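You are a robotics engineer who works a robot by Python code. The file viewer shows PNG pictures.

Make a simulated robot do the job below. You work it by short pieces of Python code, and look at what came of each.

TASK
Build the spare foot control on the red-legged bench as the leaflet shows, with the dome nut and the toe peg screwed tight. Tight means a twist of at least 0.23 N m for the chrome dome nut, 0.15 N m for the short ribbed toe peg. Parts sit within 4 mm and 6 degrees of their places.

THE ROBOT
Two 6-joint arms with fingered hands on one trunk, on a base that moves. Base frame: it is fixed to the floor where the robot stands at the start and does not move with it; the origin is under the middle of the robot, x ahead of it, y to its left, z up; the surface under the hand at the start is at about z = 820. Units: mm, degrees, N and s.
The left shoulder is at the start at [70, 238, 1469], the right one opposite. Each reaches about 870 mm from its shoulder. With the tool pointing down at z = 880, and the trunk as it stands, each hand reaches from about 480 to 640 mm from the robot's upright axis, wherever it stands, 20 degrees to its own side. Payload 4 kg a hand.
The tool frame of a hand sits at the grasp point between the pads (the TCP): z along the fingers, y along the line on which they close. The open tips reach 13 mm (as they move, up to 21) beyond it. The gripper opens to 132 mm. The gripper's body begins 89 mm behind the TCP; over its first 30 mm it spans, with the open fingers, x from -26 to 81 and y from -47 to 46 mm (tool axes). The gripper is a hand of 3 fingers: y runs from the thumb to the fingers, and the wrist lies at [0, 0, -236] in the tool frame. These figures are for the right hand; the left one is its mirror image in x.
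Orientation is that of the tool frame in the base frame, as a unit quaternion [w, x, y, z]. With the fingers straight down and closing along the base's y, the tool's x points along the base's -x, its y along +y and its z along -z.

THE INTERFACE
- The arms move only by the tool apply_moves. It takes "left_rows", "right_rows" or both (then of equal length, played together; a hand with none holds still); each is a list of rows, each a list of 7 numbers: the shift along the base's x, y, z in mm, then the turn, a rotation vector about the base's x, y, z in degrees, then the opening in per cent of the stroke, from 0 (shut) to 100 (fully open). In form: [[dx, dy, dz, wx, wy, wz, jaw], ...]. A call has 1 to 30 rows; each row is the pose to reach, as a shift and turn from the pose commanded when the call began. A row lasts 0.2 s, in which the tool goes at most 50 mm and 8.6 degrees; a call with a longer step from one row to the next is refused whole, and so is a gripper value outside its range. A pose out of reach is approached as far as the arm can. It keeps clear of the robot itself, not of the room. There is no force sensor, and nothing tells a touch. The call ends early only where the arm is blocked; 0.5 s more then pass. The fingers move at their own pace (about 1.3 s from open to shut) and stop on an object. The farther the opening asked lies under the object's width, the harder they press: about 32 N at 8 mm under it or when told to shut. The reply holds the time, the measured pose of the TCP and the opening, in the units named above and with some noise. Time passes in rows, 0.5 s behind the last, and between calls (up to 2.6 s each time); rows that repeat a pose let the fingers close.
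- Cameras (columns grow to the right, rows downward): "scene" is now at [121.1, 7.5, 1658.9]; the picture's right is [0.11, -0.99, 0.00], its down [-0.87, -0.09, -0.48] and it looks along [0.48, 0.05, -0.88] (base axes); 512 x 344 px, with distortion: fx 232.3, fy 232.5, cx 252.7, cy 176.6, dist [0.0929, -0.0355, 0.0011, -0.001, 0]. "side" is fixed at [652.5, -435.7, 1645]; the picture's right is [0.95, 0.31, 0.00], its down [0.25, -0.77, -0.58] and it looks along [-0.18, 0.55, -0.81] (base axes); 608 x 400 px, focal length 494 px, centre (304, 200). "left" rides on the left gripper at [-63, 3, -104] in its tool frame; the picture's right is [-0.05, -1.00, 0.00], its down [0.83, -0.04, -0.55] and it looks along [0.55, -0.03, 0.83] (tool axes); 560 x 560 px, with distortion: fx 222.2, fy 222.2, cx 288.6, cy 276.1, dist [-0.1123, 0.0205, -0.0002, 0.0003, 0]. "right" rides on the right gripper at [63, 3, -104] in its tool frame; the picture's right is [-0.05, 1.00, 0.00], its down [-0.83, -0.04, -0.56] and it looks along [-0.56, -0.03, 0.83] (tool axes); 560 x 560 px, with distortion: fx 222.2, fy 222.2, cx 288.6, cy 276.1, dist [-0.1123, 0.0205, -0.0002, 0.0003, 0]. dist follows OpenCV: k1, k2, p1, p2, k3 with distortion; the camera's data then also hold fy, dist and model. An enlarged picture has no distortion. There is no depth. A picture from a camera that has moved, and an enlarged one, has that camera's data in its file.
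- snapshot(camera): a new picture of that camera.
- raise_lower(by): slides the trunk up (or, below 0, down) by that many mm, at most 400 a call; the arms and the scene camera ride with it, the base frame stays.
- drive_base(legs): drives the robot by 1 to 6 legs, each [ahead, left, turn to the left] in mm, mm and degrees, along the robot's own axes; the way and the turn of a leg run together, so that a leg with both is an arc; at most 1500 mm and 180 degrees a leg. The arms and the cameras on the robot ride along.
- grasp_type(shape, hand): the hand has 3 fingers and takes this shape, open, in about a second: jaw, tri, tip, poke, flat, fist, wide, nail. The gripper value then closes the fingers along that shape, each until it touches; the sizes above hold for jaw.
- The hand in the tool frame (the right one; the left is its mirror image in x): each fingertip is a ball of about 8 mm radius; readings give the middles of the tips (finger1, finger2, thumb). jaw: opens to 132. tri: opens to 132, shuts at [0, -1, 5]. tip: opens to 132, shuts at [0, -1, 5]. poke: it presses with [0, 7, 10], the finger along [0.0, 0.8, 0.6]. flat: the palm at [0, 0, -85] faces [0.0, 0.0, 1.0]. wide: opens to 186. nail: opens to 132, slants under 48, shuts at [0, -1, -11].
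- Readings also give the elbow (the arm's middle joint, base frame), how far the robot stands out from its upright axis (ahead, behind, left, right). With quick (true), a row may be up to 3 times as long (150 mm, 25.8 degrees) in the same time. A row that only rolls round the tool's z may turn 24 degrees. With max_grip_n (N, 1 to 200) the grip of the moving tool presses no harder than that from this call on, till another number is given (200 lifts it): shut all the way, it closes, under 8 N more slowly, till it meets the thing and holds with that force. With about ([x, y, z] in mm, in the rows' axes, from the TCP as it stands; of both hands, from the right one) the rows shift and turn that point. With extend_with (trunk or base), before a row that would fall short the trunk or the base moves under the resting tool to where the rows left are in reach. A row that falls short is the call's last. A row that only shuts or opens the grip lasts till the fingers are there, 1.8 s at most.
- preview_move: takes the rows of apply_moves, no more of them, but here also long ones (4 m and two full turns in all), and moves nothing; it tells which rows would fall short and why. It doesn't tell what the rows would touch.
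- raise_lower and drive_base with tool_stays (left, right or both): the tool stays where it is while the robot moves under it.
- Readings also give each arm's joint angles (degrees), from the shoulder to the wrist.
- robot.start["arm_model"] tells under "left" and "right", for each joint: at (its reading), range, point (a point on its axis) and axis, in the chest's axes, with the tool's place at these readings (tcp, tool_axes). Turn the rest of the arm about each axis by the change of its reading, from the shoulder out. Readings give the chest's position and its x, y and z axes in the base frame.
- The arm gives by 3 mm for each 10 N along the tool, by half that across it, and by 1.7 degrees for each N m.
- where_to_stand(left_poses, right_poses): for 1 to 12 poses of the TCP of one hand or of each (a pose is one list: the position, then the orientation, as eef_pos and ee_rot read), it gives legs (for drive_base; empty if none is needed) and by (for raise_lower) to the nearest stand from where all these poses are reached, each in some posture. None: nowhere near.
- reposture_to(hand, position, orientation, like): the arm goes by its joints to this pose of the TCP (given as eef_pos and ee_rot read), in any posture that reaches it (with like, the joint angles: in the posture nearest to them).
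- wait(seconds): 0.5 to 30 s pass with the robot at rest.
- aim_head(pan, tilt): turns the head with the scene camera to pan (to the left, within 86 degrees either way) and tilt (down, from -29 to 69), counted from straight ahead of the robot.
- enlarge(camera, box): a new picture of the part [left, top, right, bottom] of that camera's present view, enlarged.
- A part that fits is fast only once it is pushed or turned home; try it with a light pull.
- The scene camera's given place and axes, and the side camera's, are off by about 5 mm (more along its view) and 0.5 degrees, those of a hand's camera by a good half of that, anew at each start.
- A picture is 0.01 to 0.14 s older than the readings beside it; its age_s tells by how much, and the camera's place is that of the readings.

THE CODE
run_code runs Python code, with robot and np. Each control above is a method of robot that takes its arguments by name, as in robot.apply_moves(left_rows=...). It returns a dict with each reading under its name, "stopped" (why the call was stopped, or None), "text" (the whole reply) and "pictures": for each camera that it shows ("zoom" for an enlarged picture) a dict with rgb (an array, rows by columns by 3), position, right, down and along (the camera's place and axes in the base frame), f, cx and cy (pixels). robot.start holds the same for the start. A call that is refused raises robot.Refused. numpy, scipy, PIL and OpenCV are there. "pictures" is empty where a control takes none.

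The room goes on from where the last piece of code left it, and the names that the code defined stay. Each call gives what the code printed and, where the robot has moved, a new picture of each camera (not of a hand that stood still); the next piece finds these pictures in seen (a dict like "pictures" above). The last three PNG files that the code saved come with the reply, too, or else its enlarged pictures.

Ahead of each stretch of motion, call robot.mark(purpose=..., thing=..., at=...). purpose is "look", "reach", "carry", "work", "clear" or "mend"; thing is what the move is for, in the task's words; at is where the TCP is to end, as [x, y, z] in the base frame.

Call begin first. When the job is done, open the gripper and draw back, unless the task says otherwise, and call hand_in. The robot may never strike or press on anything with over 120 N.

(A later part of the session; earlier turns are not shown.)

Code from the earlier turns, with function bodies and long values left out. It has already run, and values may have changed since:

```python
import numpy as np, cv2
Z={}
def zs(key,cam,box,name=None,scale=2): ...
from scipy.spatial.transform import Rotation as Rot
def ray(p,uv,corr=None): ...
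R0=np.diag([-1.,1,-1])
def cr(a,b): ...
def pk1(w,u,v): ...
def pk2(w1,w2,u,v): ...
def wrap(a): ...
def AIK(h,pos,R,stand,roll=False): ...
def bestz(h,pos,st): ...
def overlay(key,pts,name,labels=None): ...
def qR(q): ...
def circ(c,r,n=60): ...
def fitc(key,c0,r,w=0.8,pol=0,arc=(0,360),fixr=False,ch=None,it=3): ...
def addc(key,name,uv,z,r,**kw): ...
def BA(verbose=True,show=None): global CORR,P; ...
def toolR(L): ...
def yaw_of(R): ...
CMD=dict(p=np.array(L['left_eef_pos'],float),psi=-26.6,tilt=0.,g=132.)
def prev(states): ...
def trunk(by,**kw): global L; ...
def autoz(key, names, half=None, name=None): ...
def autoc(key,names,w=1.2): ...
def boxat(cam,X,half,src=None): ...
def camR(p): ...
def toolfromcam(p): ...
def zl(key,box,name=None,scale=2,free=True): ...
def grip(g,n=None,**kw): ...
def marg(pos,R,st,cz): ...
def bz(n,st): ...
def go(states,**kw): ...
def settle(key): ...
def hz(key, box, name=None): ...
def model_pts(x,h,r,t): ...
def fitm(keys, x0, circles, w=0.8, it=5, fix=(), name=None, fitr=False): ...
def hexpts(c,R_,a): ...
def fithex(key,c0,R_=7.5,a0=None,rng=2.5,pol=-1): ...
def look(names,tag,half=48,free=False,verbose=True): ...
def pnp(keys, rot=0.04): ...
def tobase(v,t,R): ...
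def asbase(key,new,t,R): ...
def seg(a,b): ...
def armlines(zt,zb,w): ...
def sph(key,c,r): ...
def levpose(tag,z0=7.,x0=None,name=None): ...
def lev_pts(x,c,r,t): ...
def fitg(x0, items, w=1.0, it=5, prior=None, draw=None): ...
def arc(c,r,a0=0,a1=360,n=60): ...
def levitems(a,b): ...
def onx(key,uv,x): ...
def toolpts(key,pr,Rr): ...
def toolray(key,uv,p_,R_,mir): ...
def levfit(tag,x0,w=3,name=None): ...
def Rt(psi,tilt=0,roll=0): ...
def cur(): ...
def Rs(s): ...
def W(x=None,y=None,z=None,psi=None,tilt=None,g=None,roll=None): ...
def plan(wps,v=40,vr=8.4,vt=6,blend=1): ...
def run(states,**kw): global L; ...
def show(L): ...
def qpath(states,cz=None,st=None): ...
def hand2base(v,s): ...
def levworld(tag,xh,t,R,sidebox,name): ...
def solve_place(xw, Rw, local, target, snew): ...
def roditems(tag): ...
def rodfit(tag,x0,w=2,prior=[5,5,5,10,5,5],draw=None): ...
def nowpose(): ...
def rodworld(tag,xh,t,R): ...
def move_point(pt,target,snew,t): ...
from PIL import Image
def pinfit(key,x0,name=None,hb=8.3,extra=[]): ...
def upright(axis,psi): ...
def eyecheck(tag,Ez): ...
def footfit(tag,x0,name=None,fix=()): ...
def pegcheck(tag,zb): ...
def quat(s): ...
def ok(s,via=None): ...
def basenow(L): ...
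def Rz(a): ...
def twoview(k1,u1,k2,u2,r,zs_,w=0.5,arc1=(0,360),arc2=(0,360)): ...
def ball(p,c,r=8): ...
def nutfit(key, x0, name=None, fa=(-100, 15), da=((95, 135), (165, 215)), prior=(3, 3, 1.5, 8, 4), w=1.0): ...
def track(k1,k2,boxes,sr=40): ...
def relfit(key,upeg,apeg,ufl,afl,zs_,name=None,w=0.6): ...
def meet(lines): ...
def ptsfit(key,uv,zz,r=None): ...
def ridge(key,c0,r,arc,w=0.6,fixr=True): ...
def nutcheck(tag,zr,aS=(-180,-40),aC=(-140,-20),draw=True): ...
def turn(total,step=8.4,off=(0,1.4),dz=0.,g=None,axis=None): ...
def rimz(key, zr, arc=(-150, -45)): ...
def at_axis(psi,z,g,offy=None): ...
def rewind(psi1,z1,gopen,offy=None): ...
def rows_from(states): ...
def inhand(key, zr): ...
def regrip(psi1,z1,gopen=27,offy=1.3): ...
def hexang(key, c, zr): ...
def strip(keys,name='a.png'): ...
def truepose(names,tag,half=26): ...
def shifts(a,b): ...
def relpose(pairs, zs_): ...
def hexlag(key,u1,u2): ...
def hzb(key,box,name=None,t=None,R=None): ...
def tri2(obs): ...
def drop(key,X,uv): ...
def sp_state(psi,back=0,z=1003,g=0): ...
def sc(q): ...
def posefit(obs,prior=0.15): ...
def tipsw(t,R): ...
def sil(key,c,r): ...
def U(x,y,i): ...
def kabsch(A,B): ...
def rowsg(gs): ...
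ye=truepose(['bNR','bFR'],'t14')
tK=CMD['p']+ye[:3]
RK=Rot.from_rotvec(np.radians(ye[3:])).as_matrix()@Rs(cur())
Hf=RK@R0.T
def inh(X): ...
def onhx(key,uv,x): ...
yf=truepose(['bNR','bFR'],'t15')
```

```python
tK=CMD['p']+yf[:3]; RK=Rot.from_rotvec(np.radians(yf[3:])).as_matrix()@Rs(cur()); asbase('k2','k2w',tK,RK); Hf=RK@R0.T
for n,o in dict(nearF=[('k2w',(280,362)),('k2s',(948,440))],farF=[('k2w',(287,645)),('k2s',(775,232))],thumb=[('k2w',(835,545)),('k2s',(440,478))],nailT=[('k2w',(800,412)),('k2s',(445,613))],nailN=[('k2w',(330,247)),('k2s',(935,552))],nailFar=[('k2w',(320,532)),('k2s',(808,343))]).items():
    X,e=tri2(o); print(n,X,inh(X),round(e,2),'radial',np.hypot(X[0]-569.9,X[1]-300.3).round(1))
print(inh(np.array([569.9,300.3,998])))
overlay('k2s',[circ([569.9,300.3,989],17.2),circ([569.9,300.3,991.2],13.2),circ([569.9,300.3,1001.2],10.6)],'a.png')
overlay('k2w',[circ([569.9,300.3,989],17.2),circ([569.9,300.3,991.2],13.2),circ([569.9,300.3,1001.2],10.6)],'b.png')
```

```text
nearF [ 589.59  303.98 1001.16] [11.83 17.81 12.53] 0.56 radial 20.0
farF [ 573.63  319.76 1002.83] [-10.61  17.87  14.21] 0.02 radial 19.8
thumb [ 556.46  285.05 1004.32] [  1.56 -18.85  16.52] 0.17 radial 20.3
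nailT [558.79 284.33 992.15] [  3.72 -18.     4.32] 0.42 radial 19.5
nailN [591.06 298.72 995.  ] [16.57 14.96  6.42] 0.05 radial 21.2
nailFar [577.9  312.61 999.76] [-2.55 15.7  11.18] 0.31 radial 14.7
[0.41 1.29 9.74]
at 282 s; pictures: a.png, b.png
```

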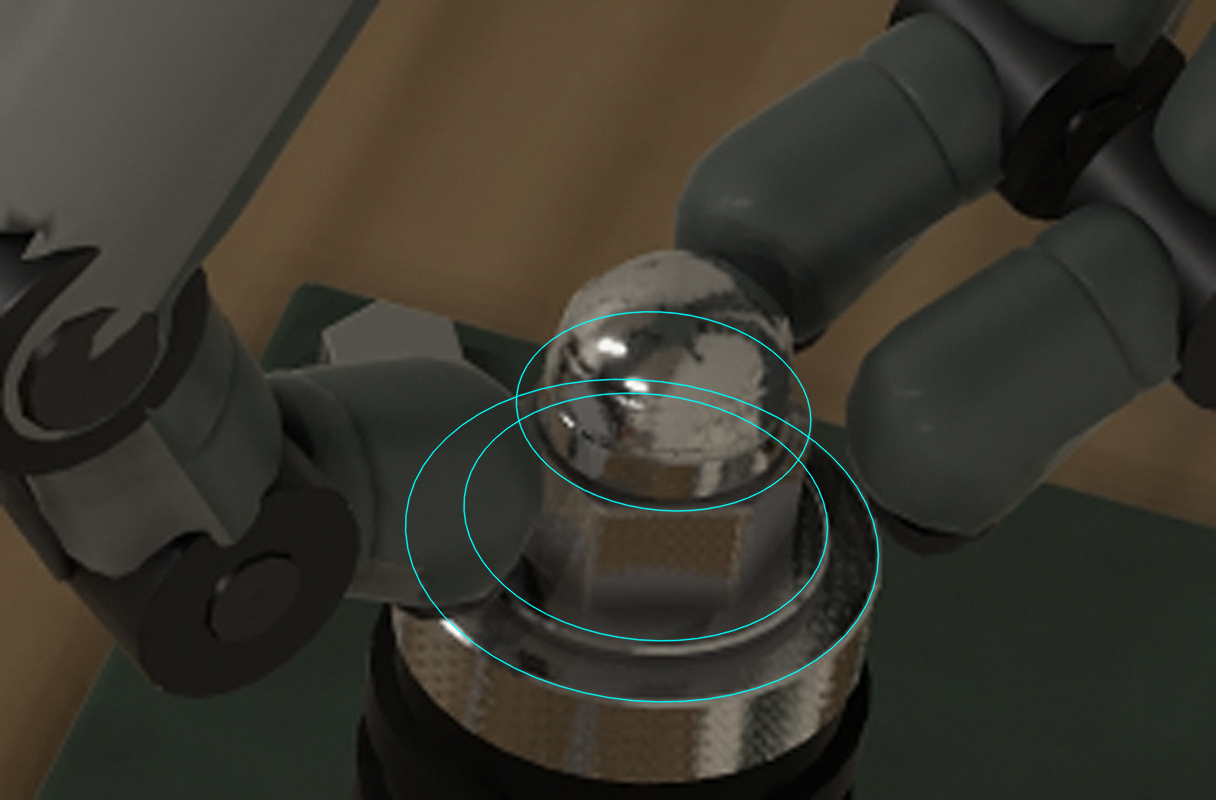

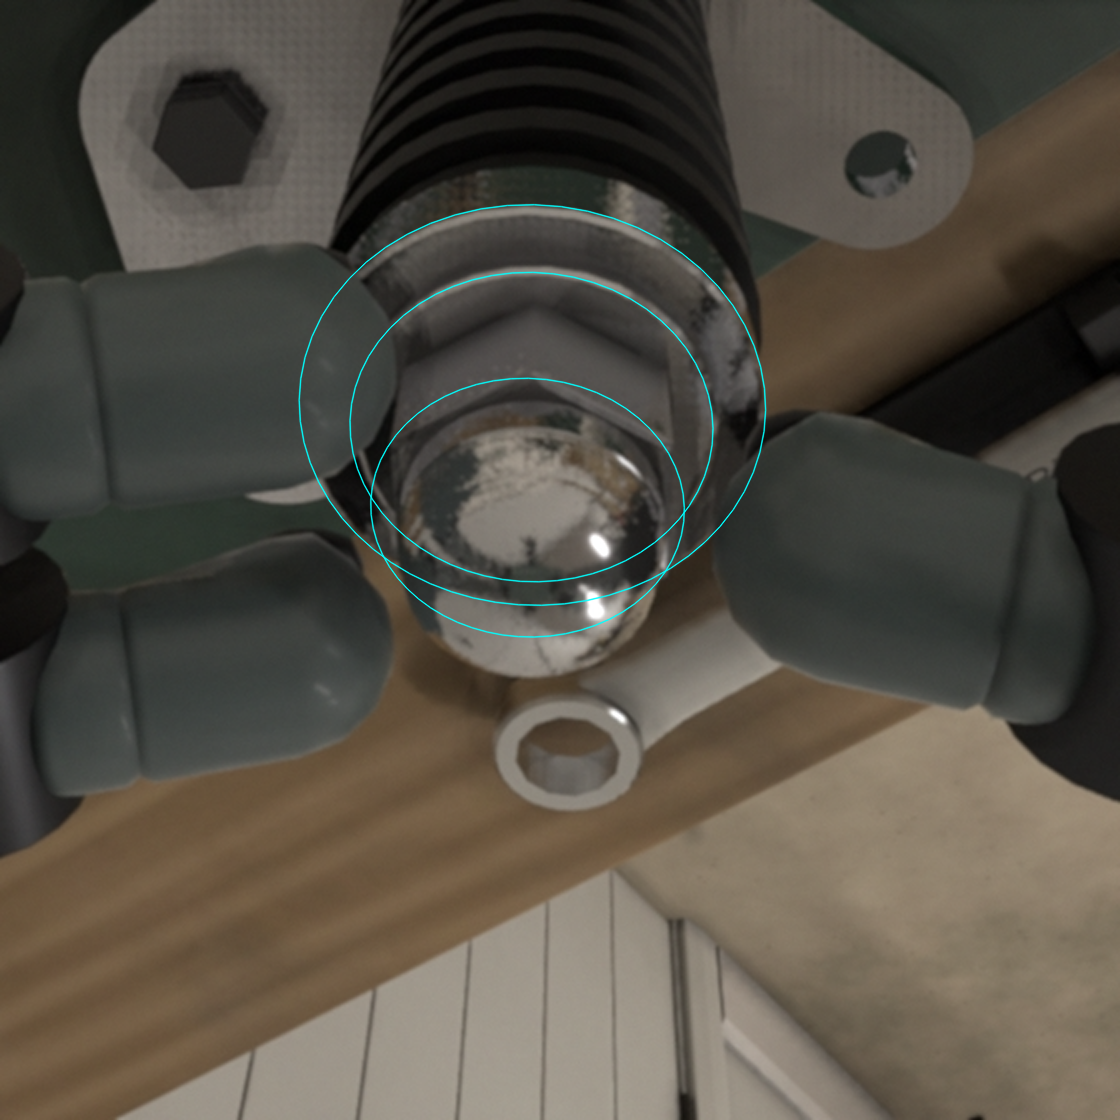

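```python
s=cur(); s[0]+=0.5; s[1]+=0.3; s[2]=987.3; s2=s.copy(); s2[5]=0
go(np.array([s,s2,s2]),max_grip_n=200)
yg=truepose(['bNR','bFR'],'t16')
hz('k3',[215,210,365,360],'a.png'); zs('k3s','side',[360,72,406,102],'b.png')
```

```text
t 283.7 stop None cmd [568.5 299.6 987.3] psi -44.6 d [ 0.5 -0.2 -0.6] roterr [ 0.22 -0.05  0.04] w 11.2
  tips [[-12.1, 14.3, -11.3], [11.5, 13.8, -10.5], [-0.6, -15.1, -12.6]] q [32.7, 40.6, 0.0, 38.7, 33.1, -79.6, 31.8] chest z 1489.2
t16 shift [ 0.24  0.62 -2.53] rot [ 0.22 -0.22  0.04] read [ 0.21 -0.22  0.12] res [-0. -0.  0.  0.]
at 284 s; pictures: scene, left, side, c.png, a.png, b.png
```

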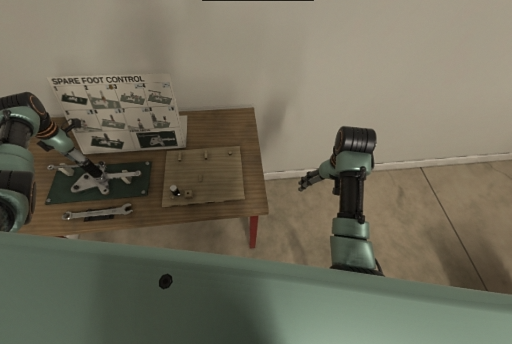

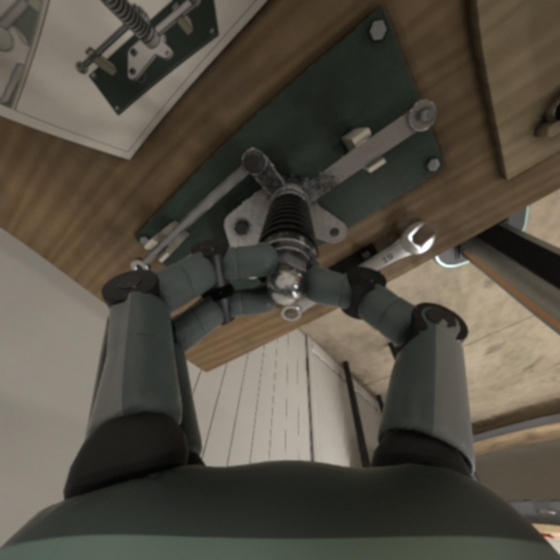

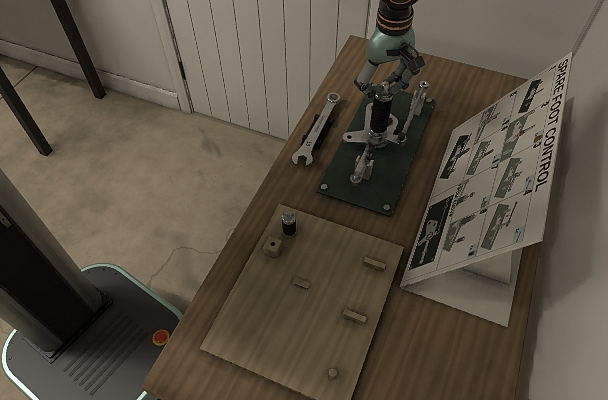

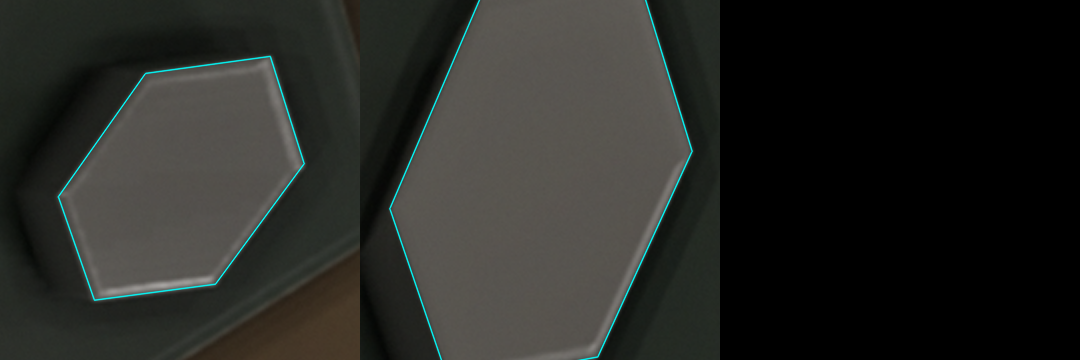

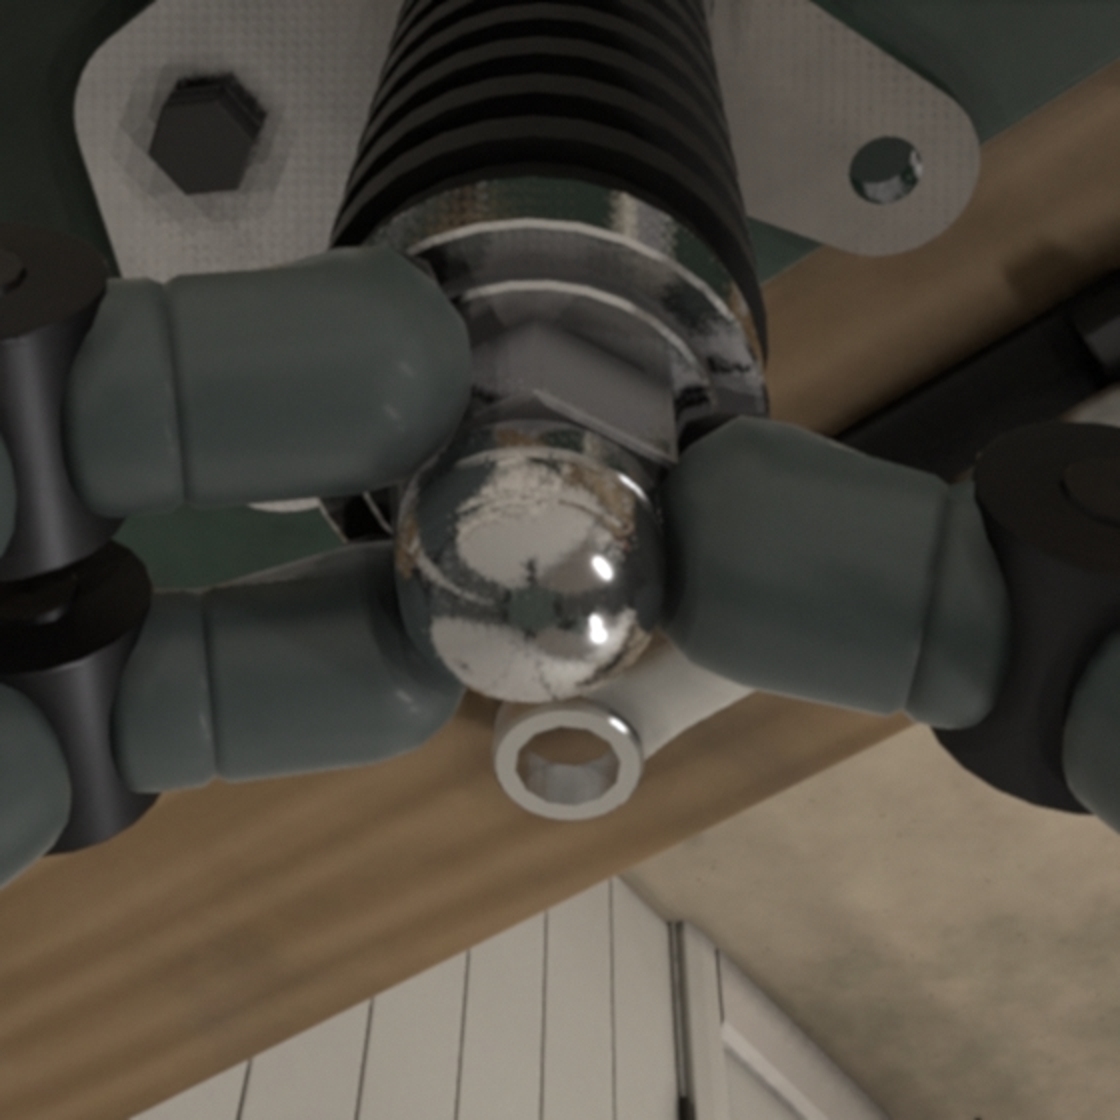

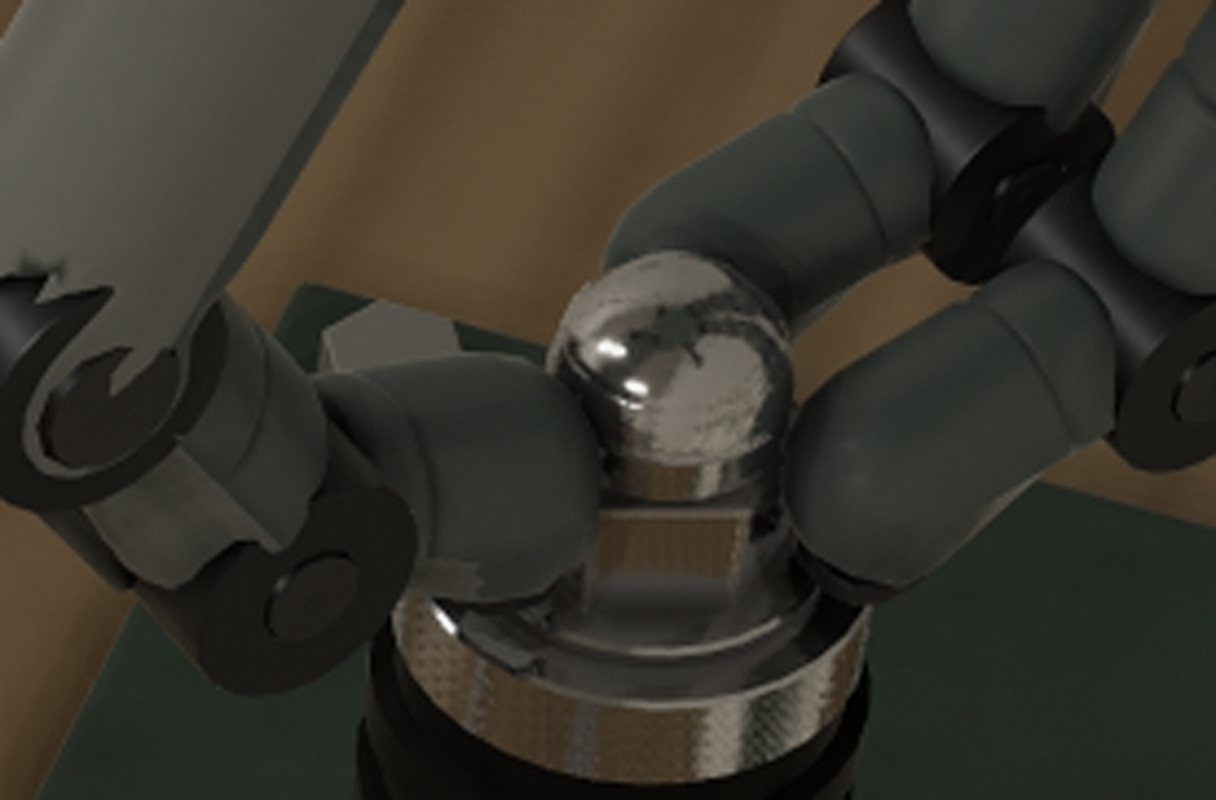

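```python
robot.mark(purpose='work',thing='dome nut',at=[568.5,299.6,987.3])
go(turn(-24,step=6,off=(0.4,1.0)))
yh=truepose(['bNR','bFR'],'t17')
hz('k4',[215,210,365,360],'a.png'); zs('k4s','side',[360,72,406,102],'b.png')
```

```text
t 285.0 stop None cmd [568.41 300.04 987.3 ] psi -68.6 d [-1.01  1.46  1.3 ] roterr [ 0.07 -0.06  0.2 ] w 8.1
  tips [[-11.5, 15.3, -9.7], [12.2, 4.1, -14.5], [0.4, -14.5, -11.6]] q [32.6, 40.9, 0.0, 38.6, 33.7, -79.6, 7.8] chest z 1488.0
t17 shift [-1.23  2.39 -1.61] rot [ 0.15 -0.17  0.39] read [ 0.14 -0.18  0.35] res [-0. -0.  0.  0.]
at 285 s; pictures: scene, left, side, c.png, a.png, b.png
```

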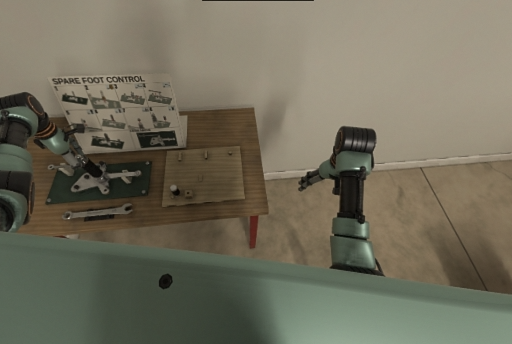

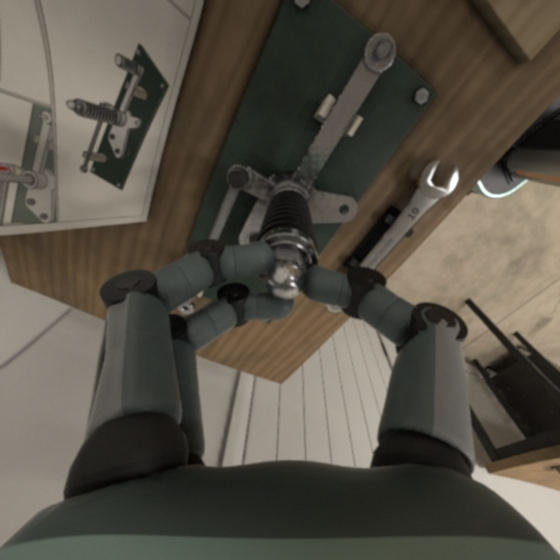

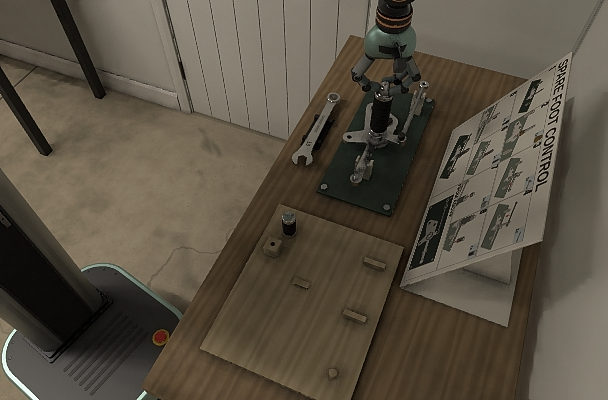

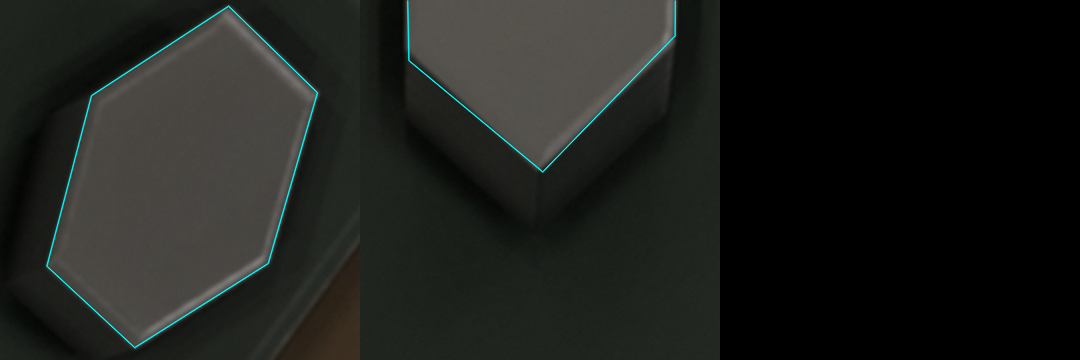

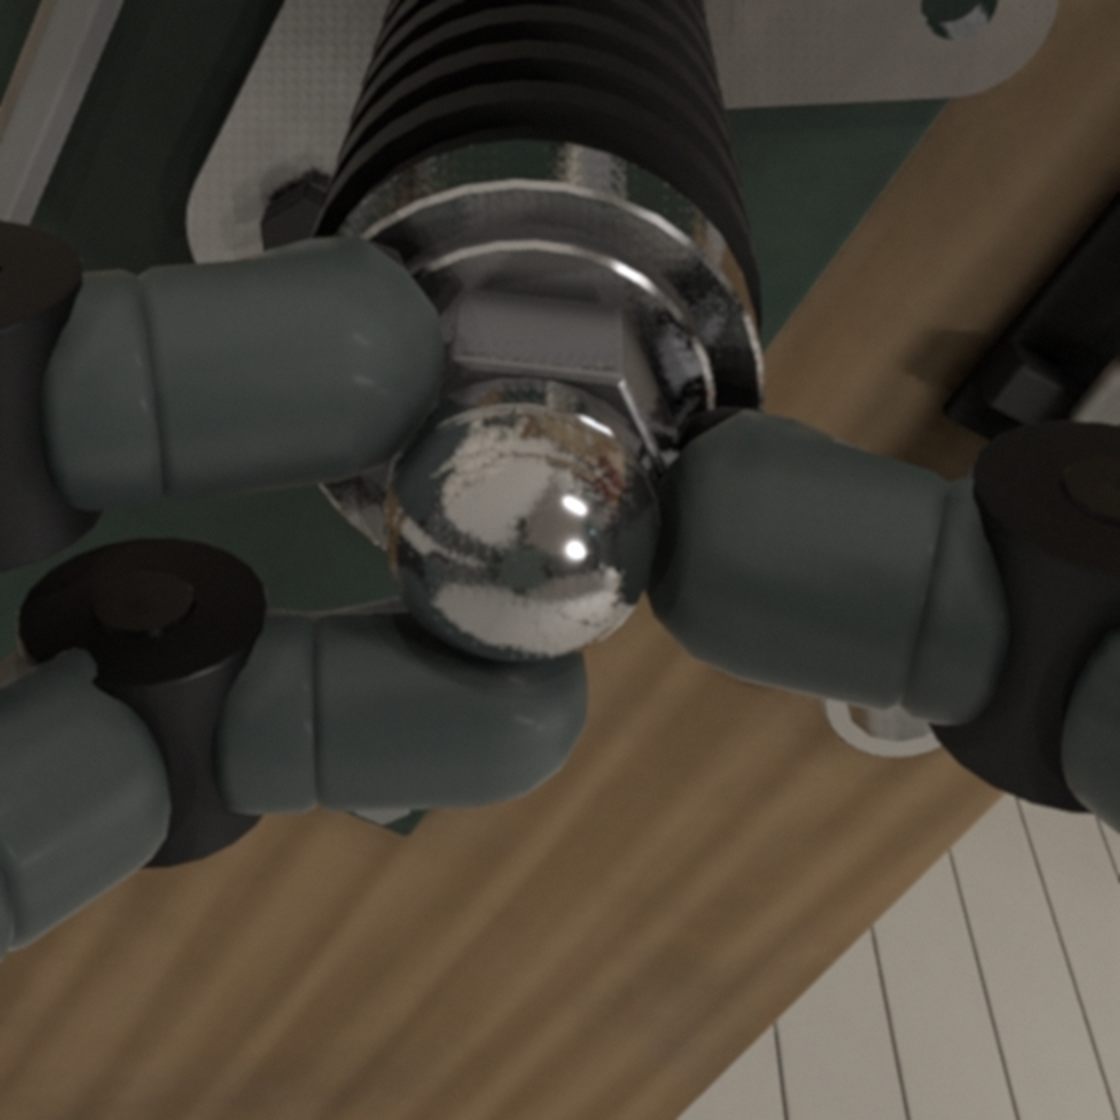

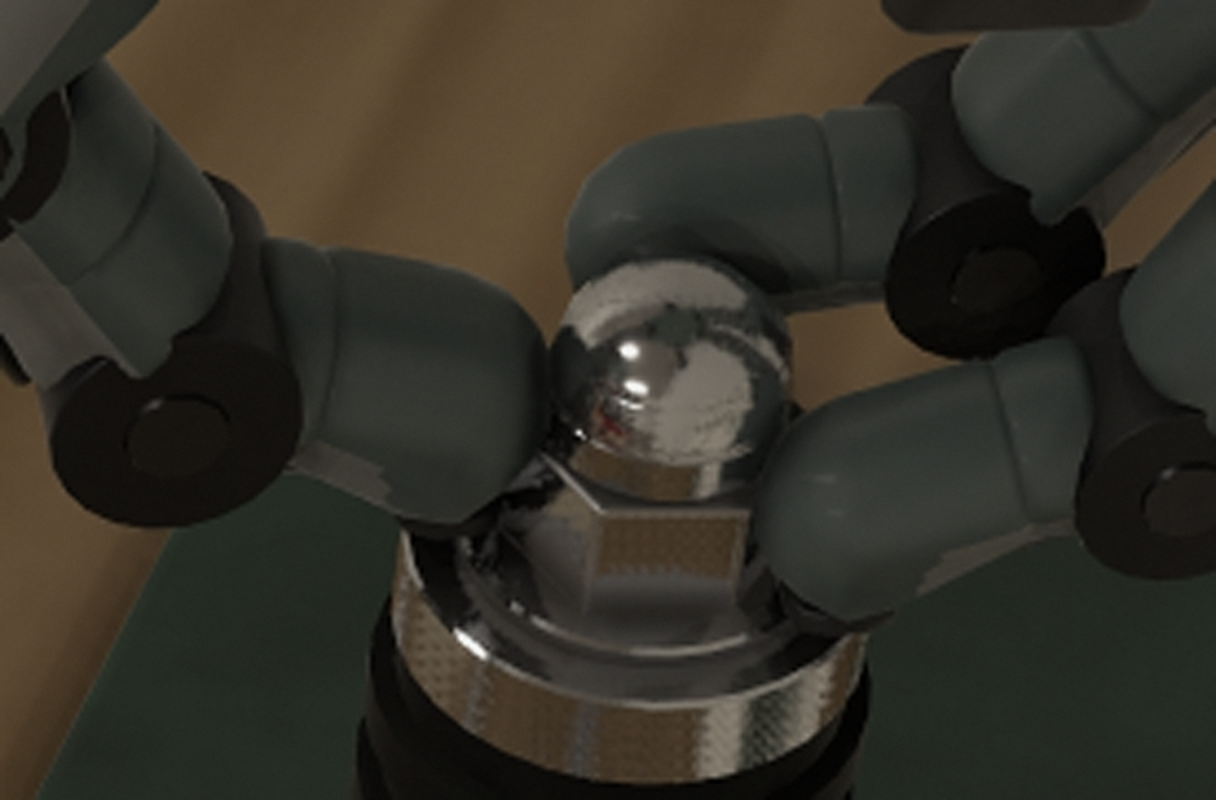

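```python
s=cur(); s[5]=23; run([s,s])
yi=truepose(['bNR','bFR'],'t18')
NUTAX=np.array([569.9,300.3]); DOFF=np.array([0.6,0.7])
def nut_state(psi,z,g,off=(7.5,-0.5)):
    o=Rz(psi)@np.array([*off,0]); return np.array([*(NUTAX-DOFF-o[:2]),z,psi,0,g,1.])
e=nut_state(-30,987.3,23); m=(cur()+e)/2; m[2]=989.5
go(plan([list(m),list(e)],v=4,blend=0.3))
s=cur(); s[5]=0; run([s,s])
yj=truepose(['bNR','bFR'],'t19')
hz('k5',[215,210,365,360],'a.png'); zs('k5s','side',[360,72,406,102],'b.png')
```

```text
t 286.5 stop None cmd [568.41 300.04 987.3 ] psi -68.6 d [0.59 0.26 0.7 ] roterr [0.1  0.2  0.11] w 24.3
  tips [[-11.4, 19.4, -9.9], [12.5, 19.6, -11.5], [0.3, -20.5, -12.5]] q [32.8, 40.8, 0.0, 38.5, 33.5, -79.6, 7.7] chest z 1489.6
t18 shift [ 0.39  0.65 -1.75] rot [ 0.14 -0.14  0.21] read [ 0.14 -0.14  0.27] res [-0. -0.  0.  0.]
t 288.0 stop None cmd [563.05 303.78 987.3 ] psi -30.0 d [ 0.65  1.22 -0.6 ] roterr [ 0.07  0.01 -0.02] w 24.1
  tips [[-11.4, 19.4, -9.9], [11.6, 18.7, -11.1], [0.3, -20.5, -12.5]] q [31.5, 41.2, 0.0, 39.9, 33.7, -80.1, 46.8] chest z 1489.6
t 289.3 stop None cmd [563.05 303.78 987.3 ] psi -30.0 d [ 0.15  1.32 -0.6 ] roterr [ 0.1   0.12 -0.02] w 9.9
  tips [[-11.1, 15.5, -10.2], [11.9, 6.4, -13.0], [-0.2, -14.7, -13.0]] q [31.4, 41.3, 0.0, 39.9, 33.9, -80.2, 46.8] chest z 1489.6
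t19 shift [ 0.53  0.89 -2.24] rot [0.26 0.03 0.15] read [0.25 0.04 0.29] res [-0. -0.  0.  0.]
at 289 s; pictures: scene, left, side, c.png, a.png, b.png
```

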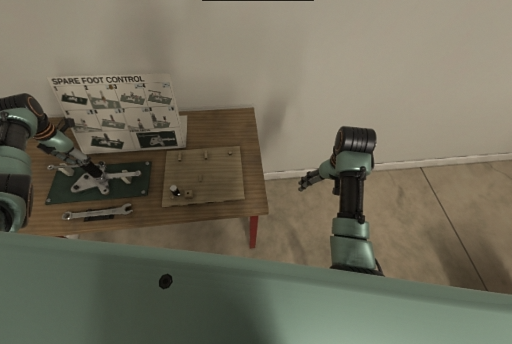

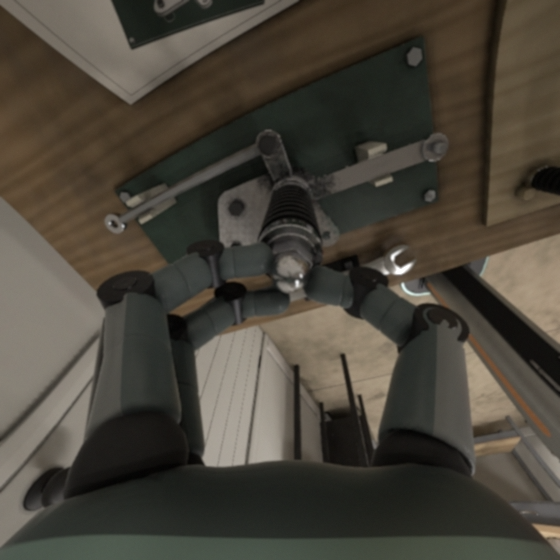

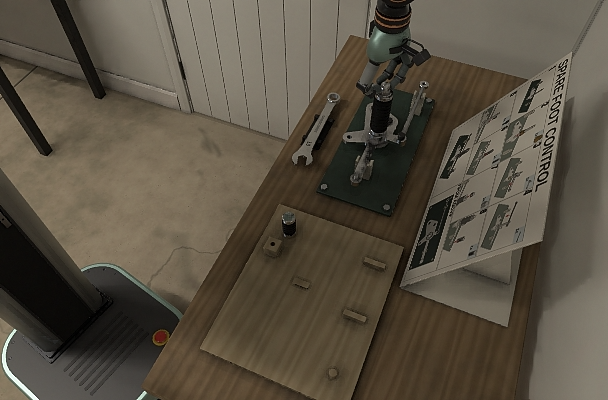

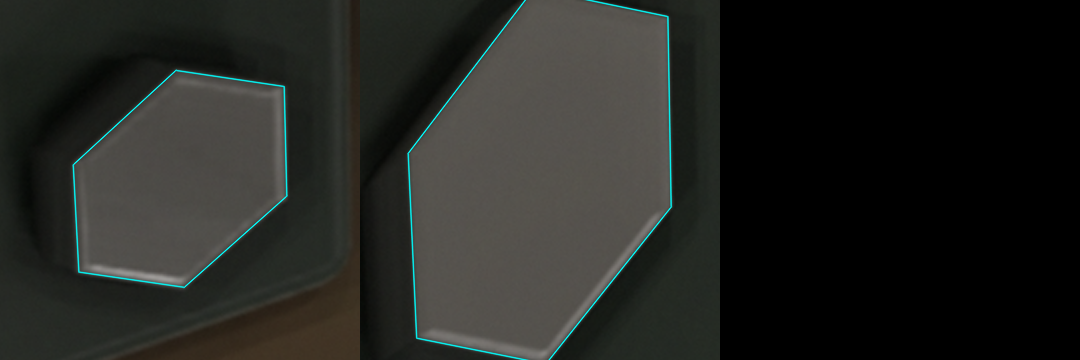

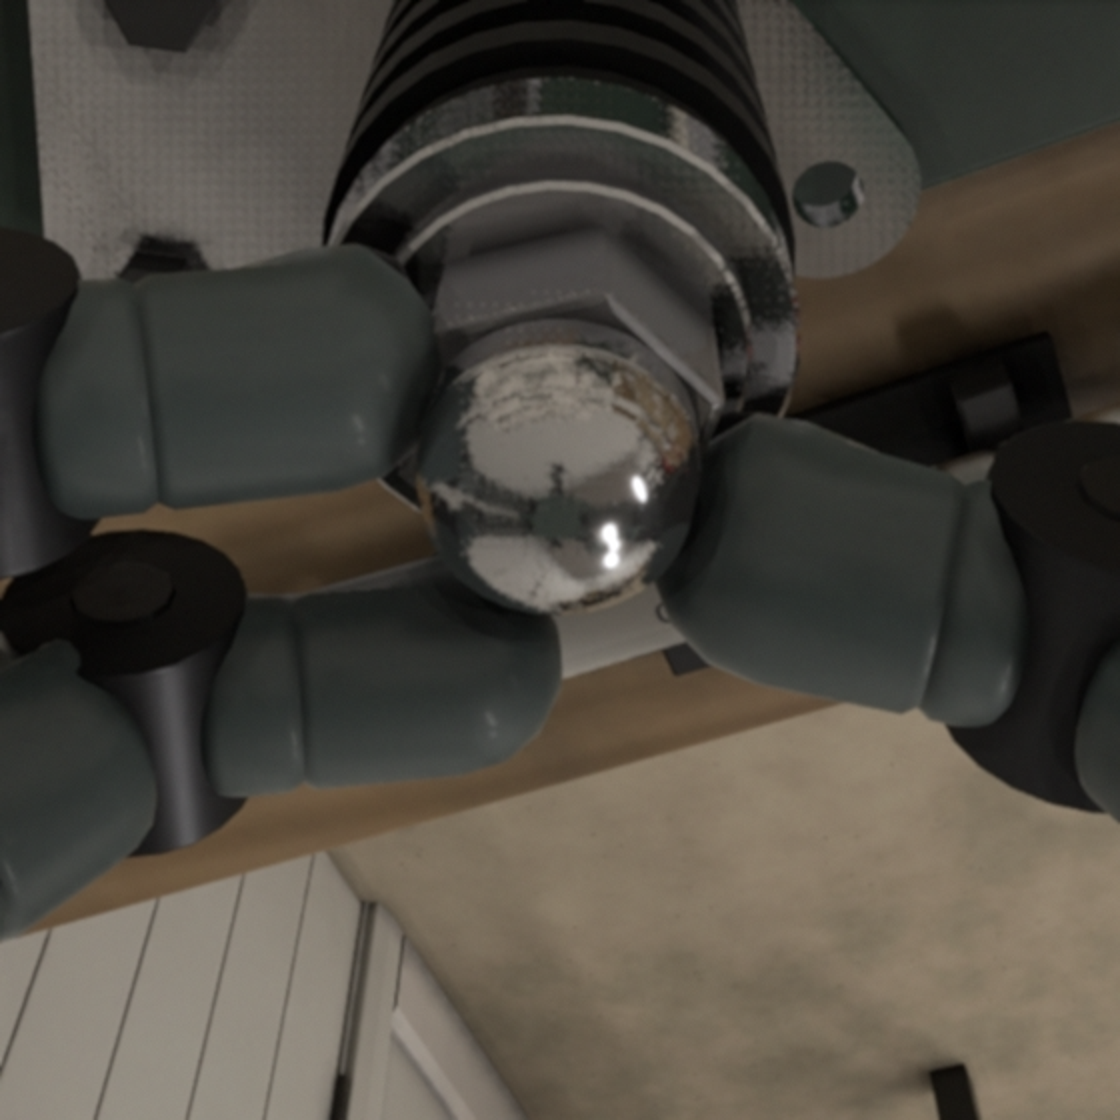

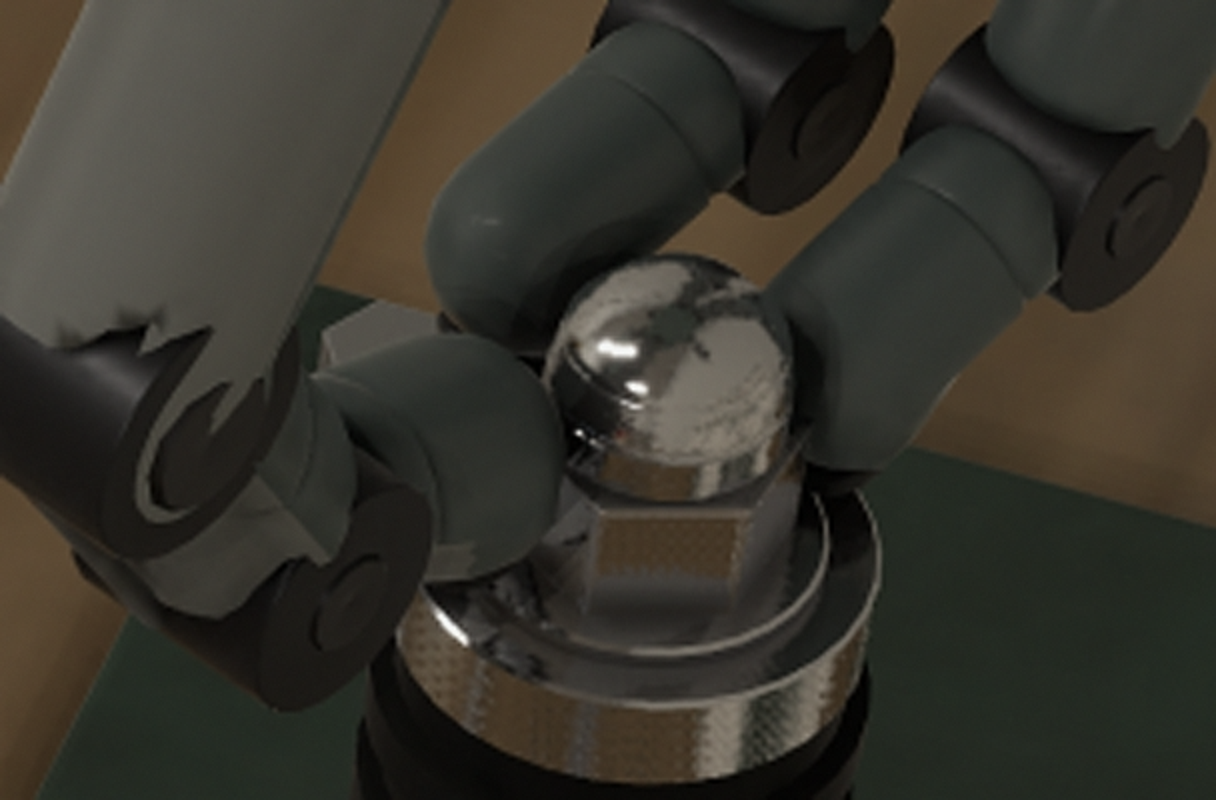

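```python
go(turn(-16,step=4,off=(7.5,-0.5)))
yk=truepose(['bNR','bFR'],'t20')
hz('k6',[215,210,365,360],'a.png'); zs('k6s','side',[360,72,406,102],'b.png')
```

```text
t 290.6 stop None cmd [564.45 305.34 987.3 ] psi -46.0 d [-1.55 -1.74  0.9 ] roterr [0.21 0.21 0.72] w 0.9
  tips [[-11.9, 17.6, -8.9], [11.6, -6.4, -16.6], [-0.3, -12.5, -12.0]] q [31.9, 41.2, 0.0, 39.2, 33.7, -80.0, 31.2] chest z 1489.1
t20 shift [-1.4  -0.83 -1.13] rot [0.3  0.07 0.9 ] read [0.3  0.07 0.92] res [ 0. -0.  0.  0.]
at 291 s; pictures: scene, left, side, c.png, a.png, b.png
```

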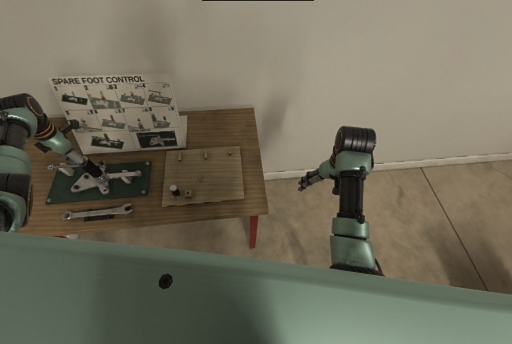

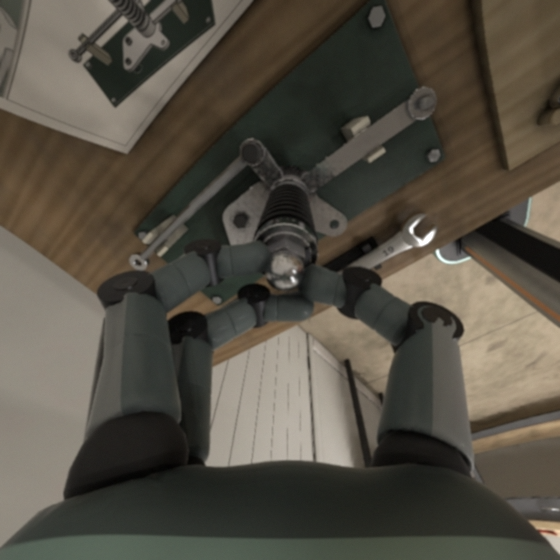

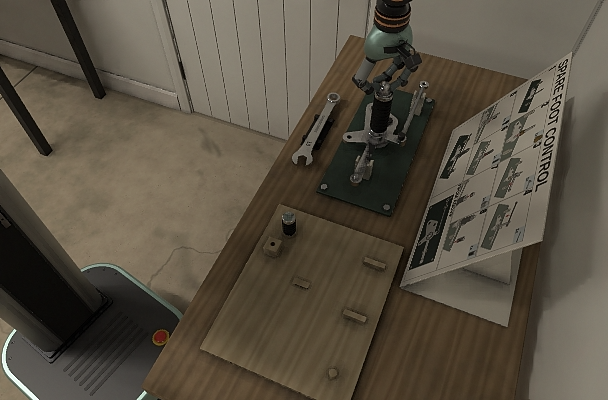

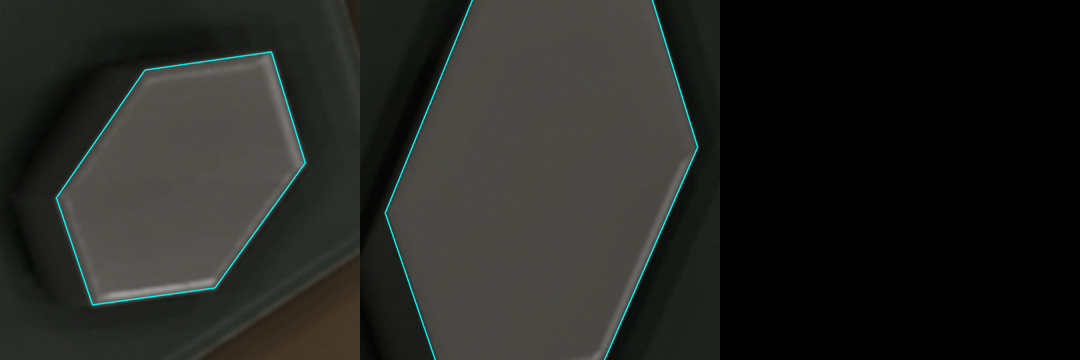

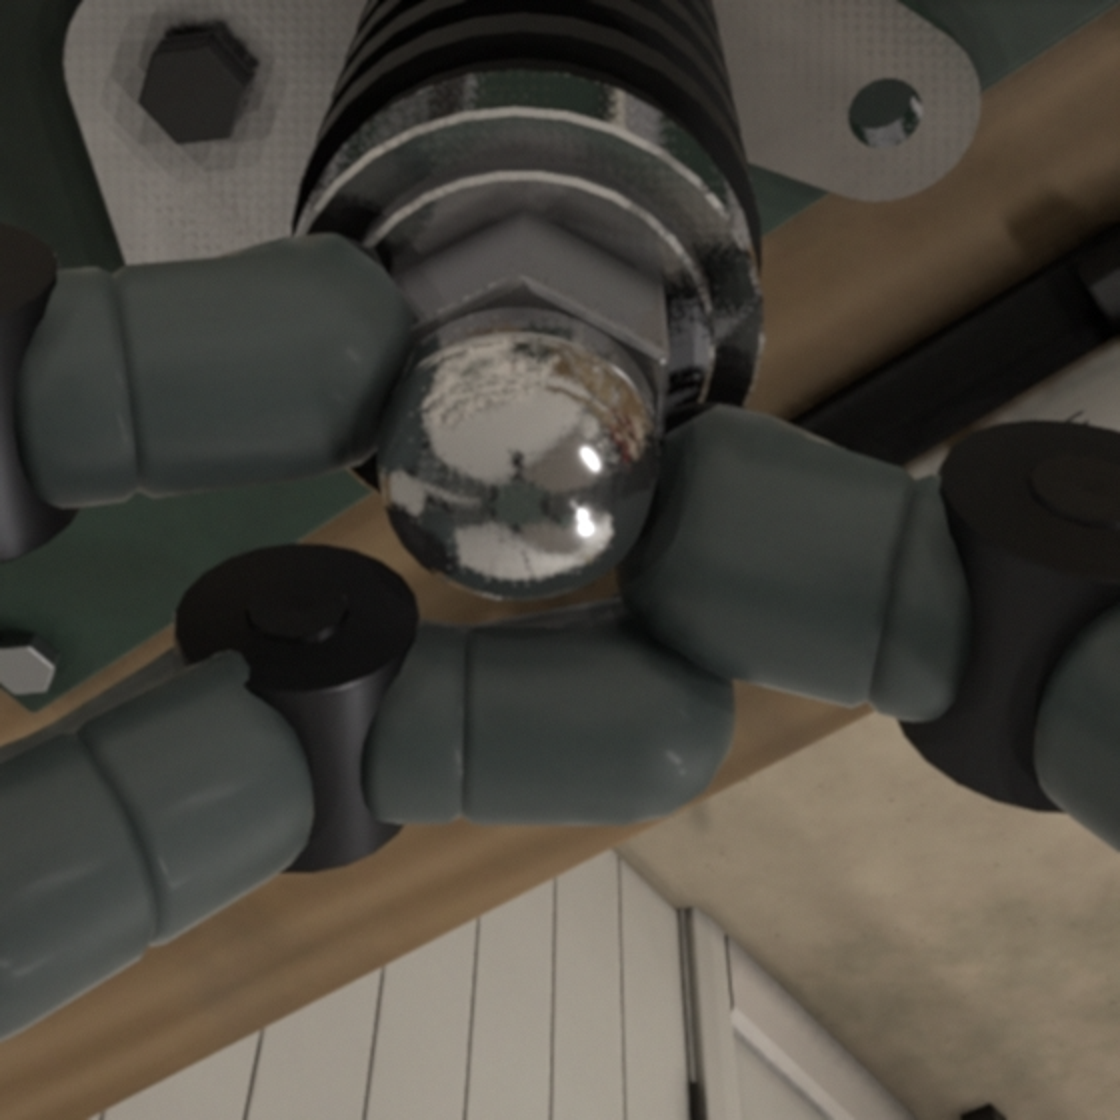

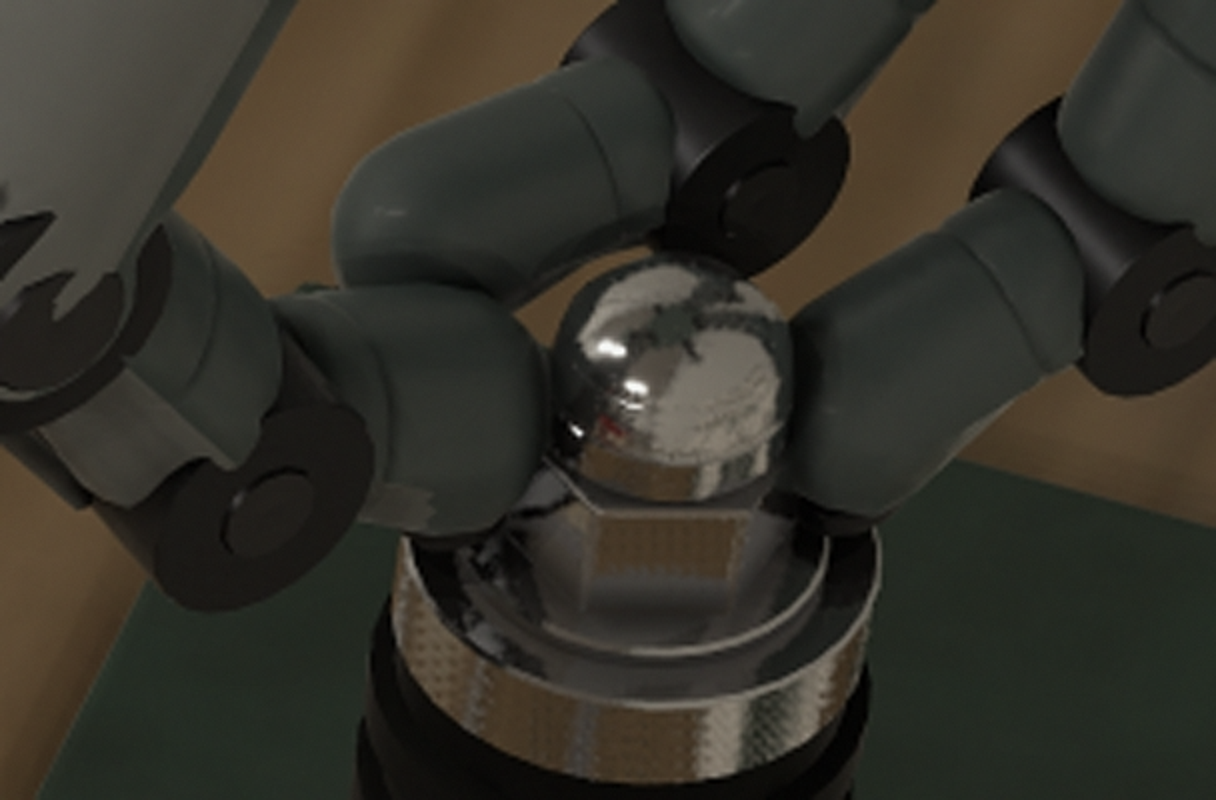

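```python
robot.mark(purpose='clear',thing='dome nut',at=[564,305,1025])
s=cur(); s[5]=26; run([s,s,s])
yl=truepose(['bNR','bFR'],'t21')
zs('k7s','side',[360,72,406,102]); hz('k7',[215,210,365,360])
d=(yk-yl); F=d[:2]/0.15; r=NUTAX-(CMD['p']+yk[:3])[:2]
print('give',d,'moment at TCP',d[5]/1.72,'lateral part',(r[0]*F[1]-r[1]*F[0])/1000)
Image.fromarray(np.hstack([cv2.resize(Z[k]['rgb'][220:340,260:420],None,fx=3,fy=3,interpolation=cv2.INTER_CUBIC) for k in ('k2s','k5s','k7s')])).save('a.png')
```

```text
t 292.3 stop None cmd [564.45 305.34 987.3 ] psi -46.0 d [ 0.15 -0.24  1.1 ] roterr [0.36 0.27 0.31] w 25.7
  tips [[-12.2, 21.5, -10.7], [12.5, 20.5, -11.5], [0.0, -23.2, -11.8]] q [31.8, 41.3, 0.0, 39.4, 33.7, -80.0, 30.7] chest z 1489.1
t21 shift [-0.15 -0.08 -1.42] rot [ 0.45 -0.    0.37] read [ 0.45 -0.    0.38] res [-0. -0.  0.  0.]
give [-1.26 -0.75  0.29 -0.15  0.07  0.52] moment at TCP 0.3051623094023734 lateral part -0.06965173759059642
at 292 s; pictures: scene, left, side, c.png, a.png
```

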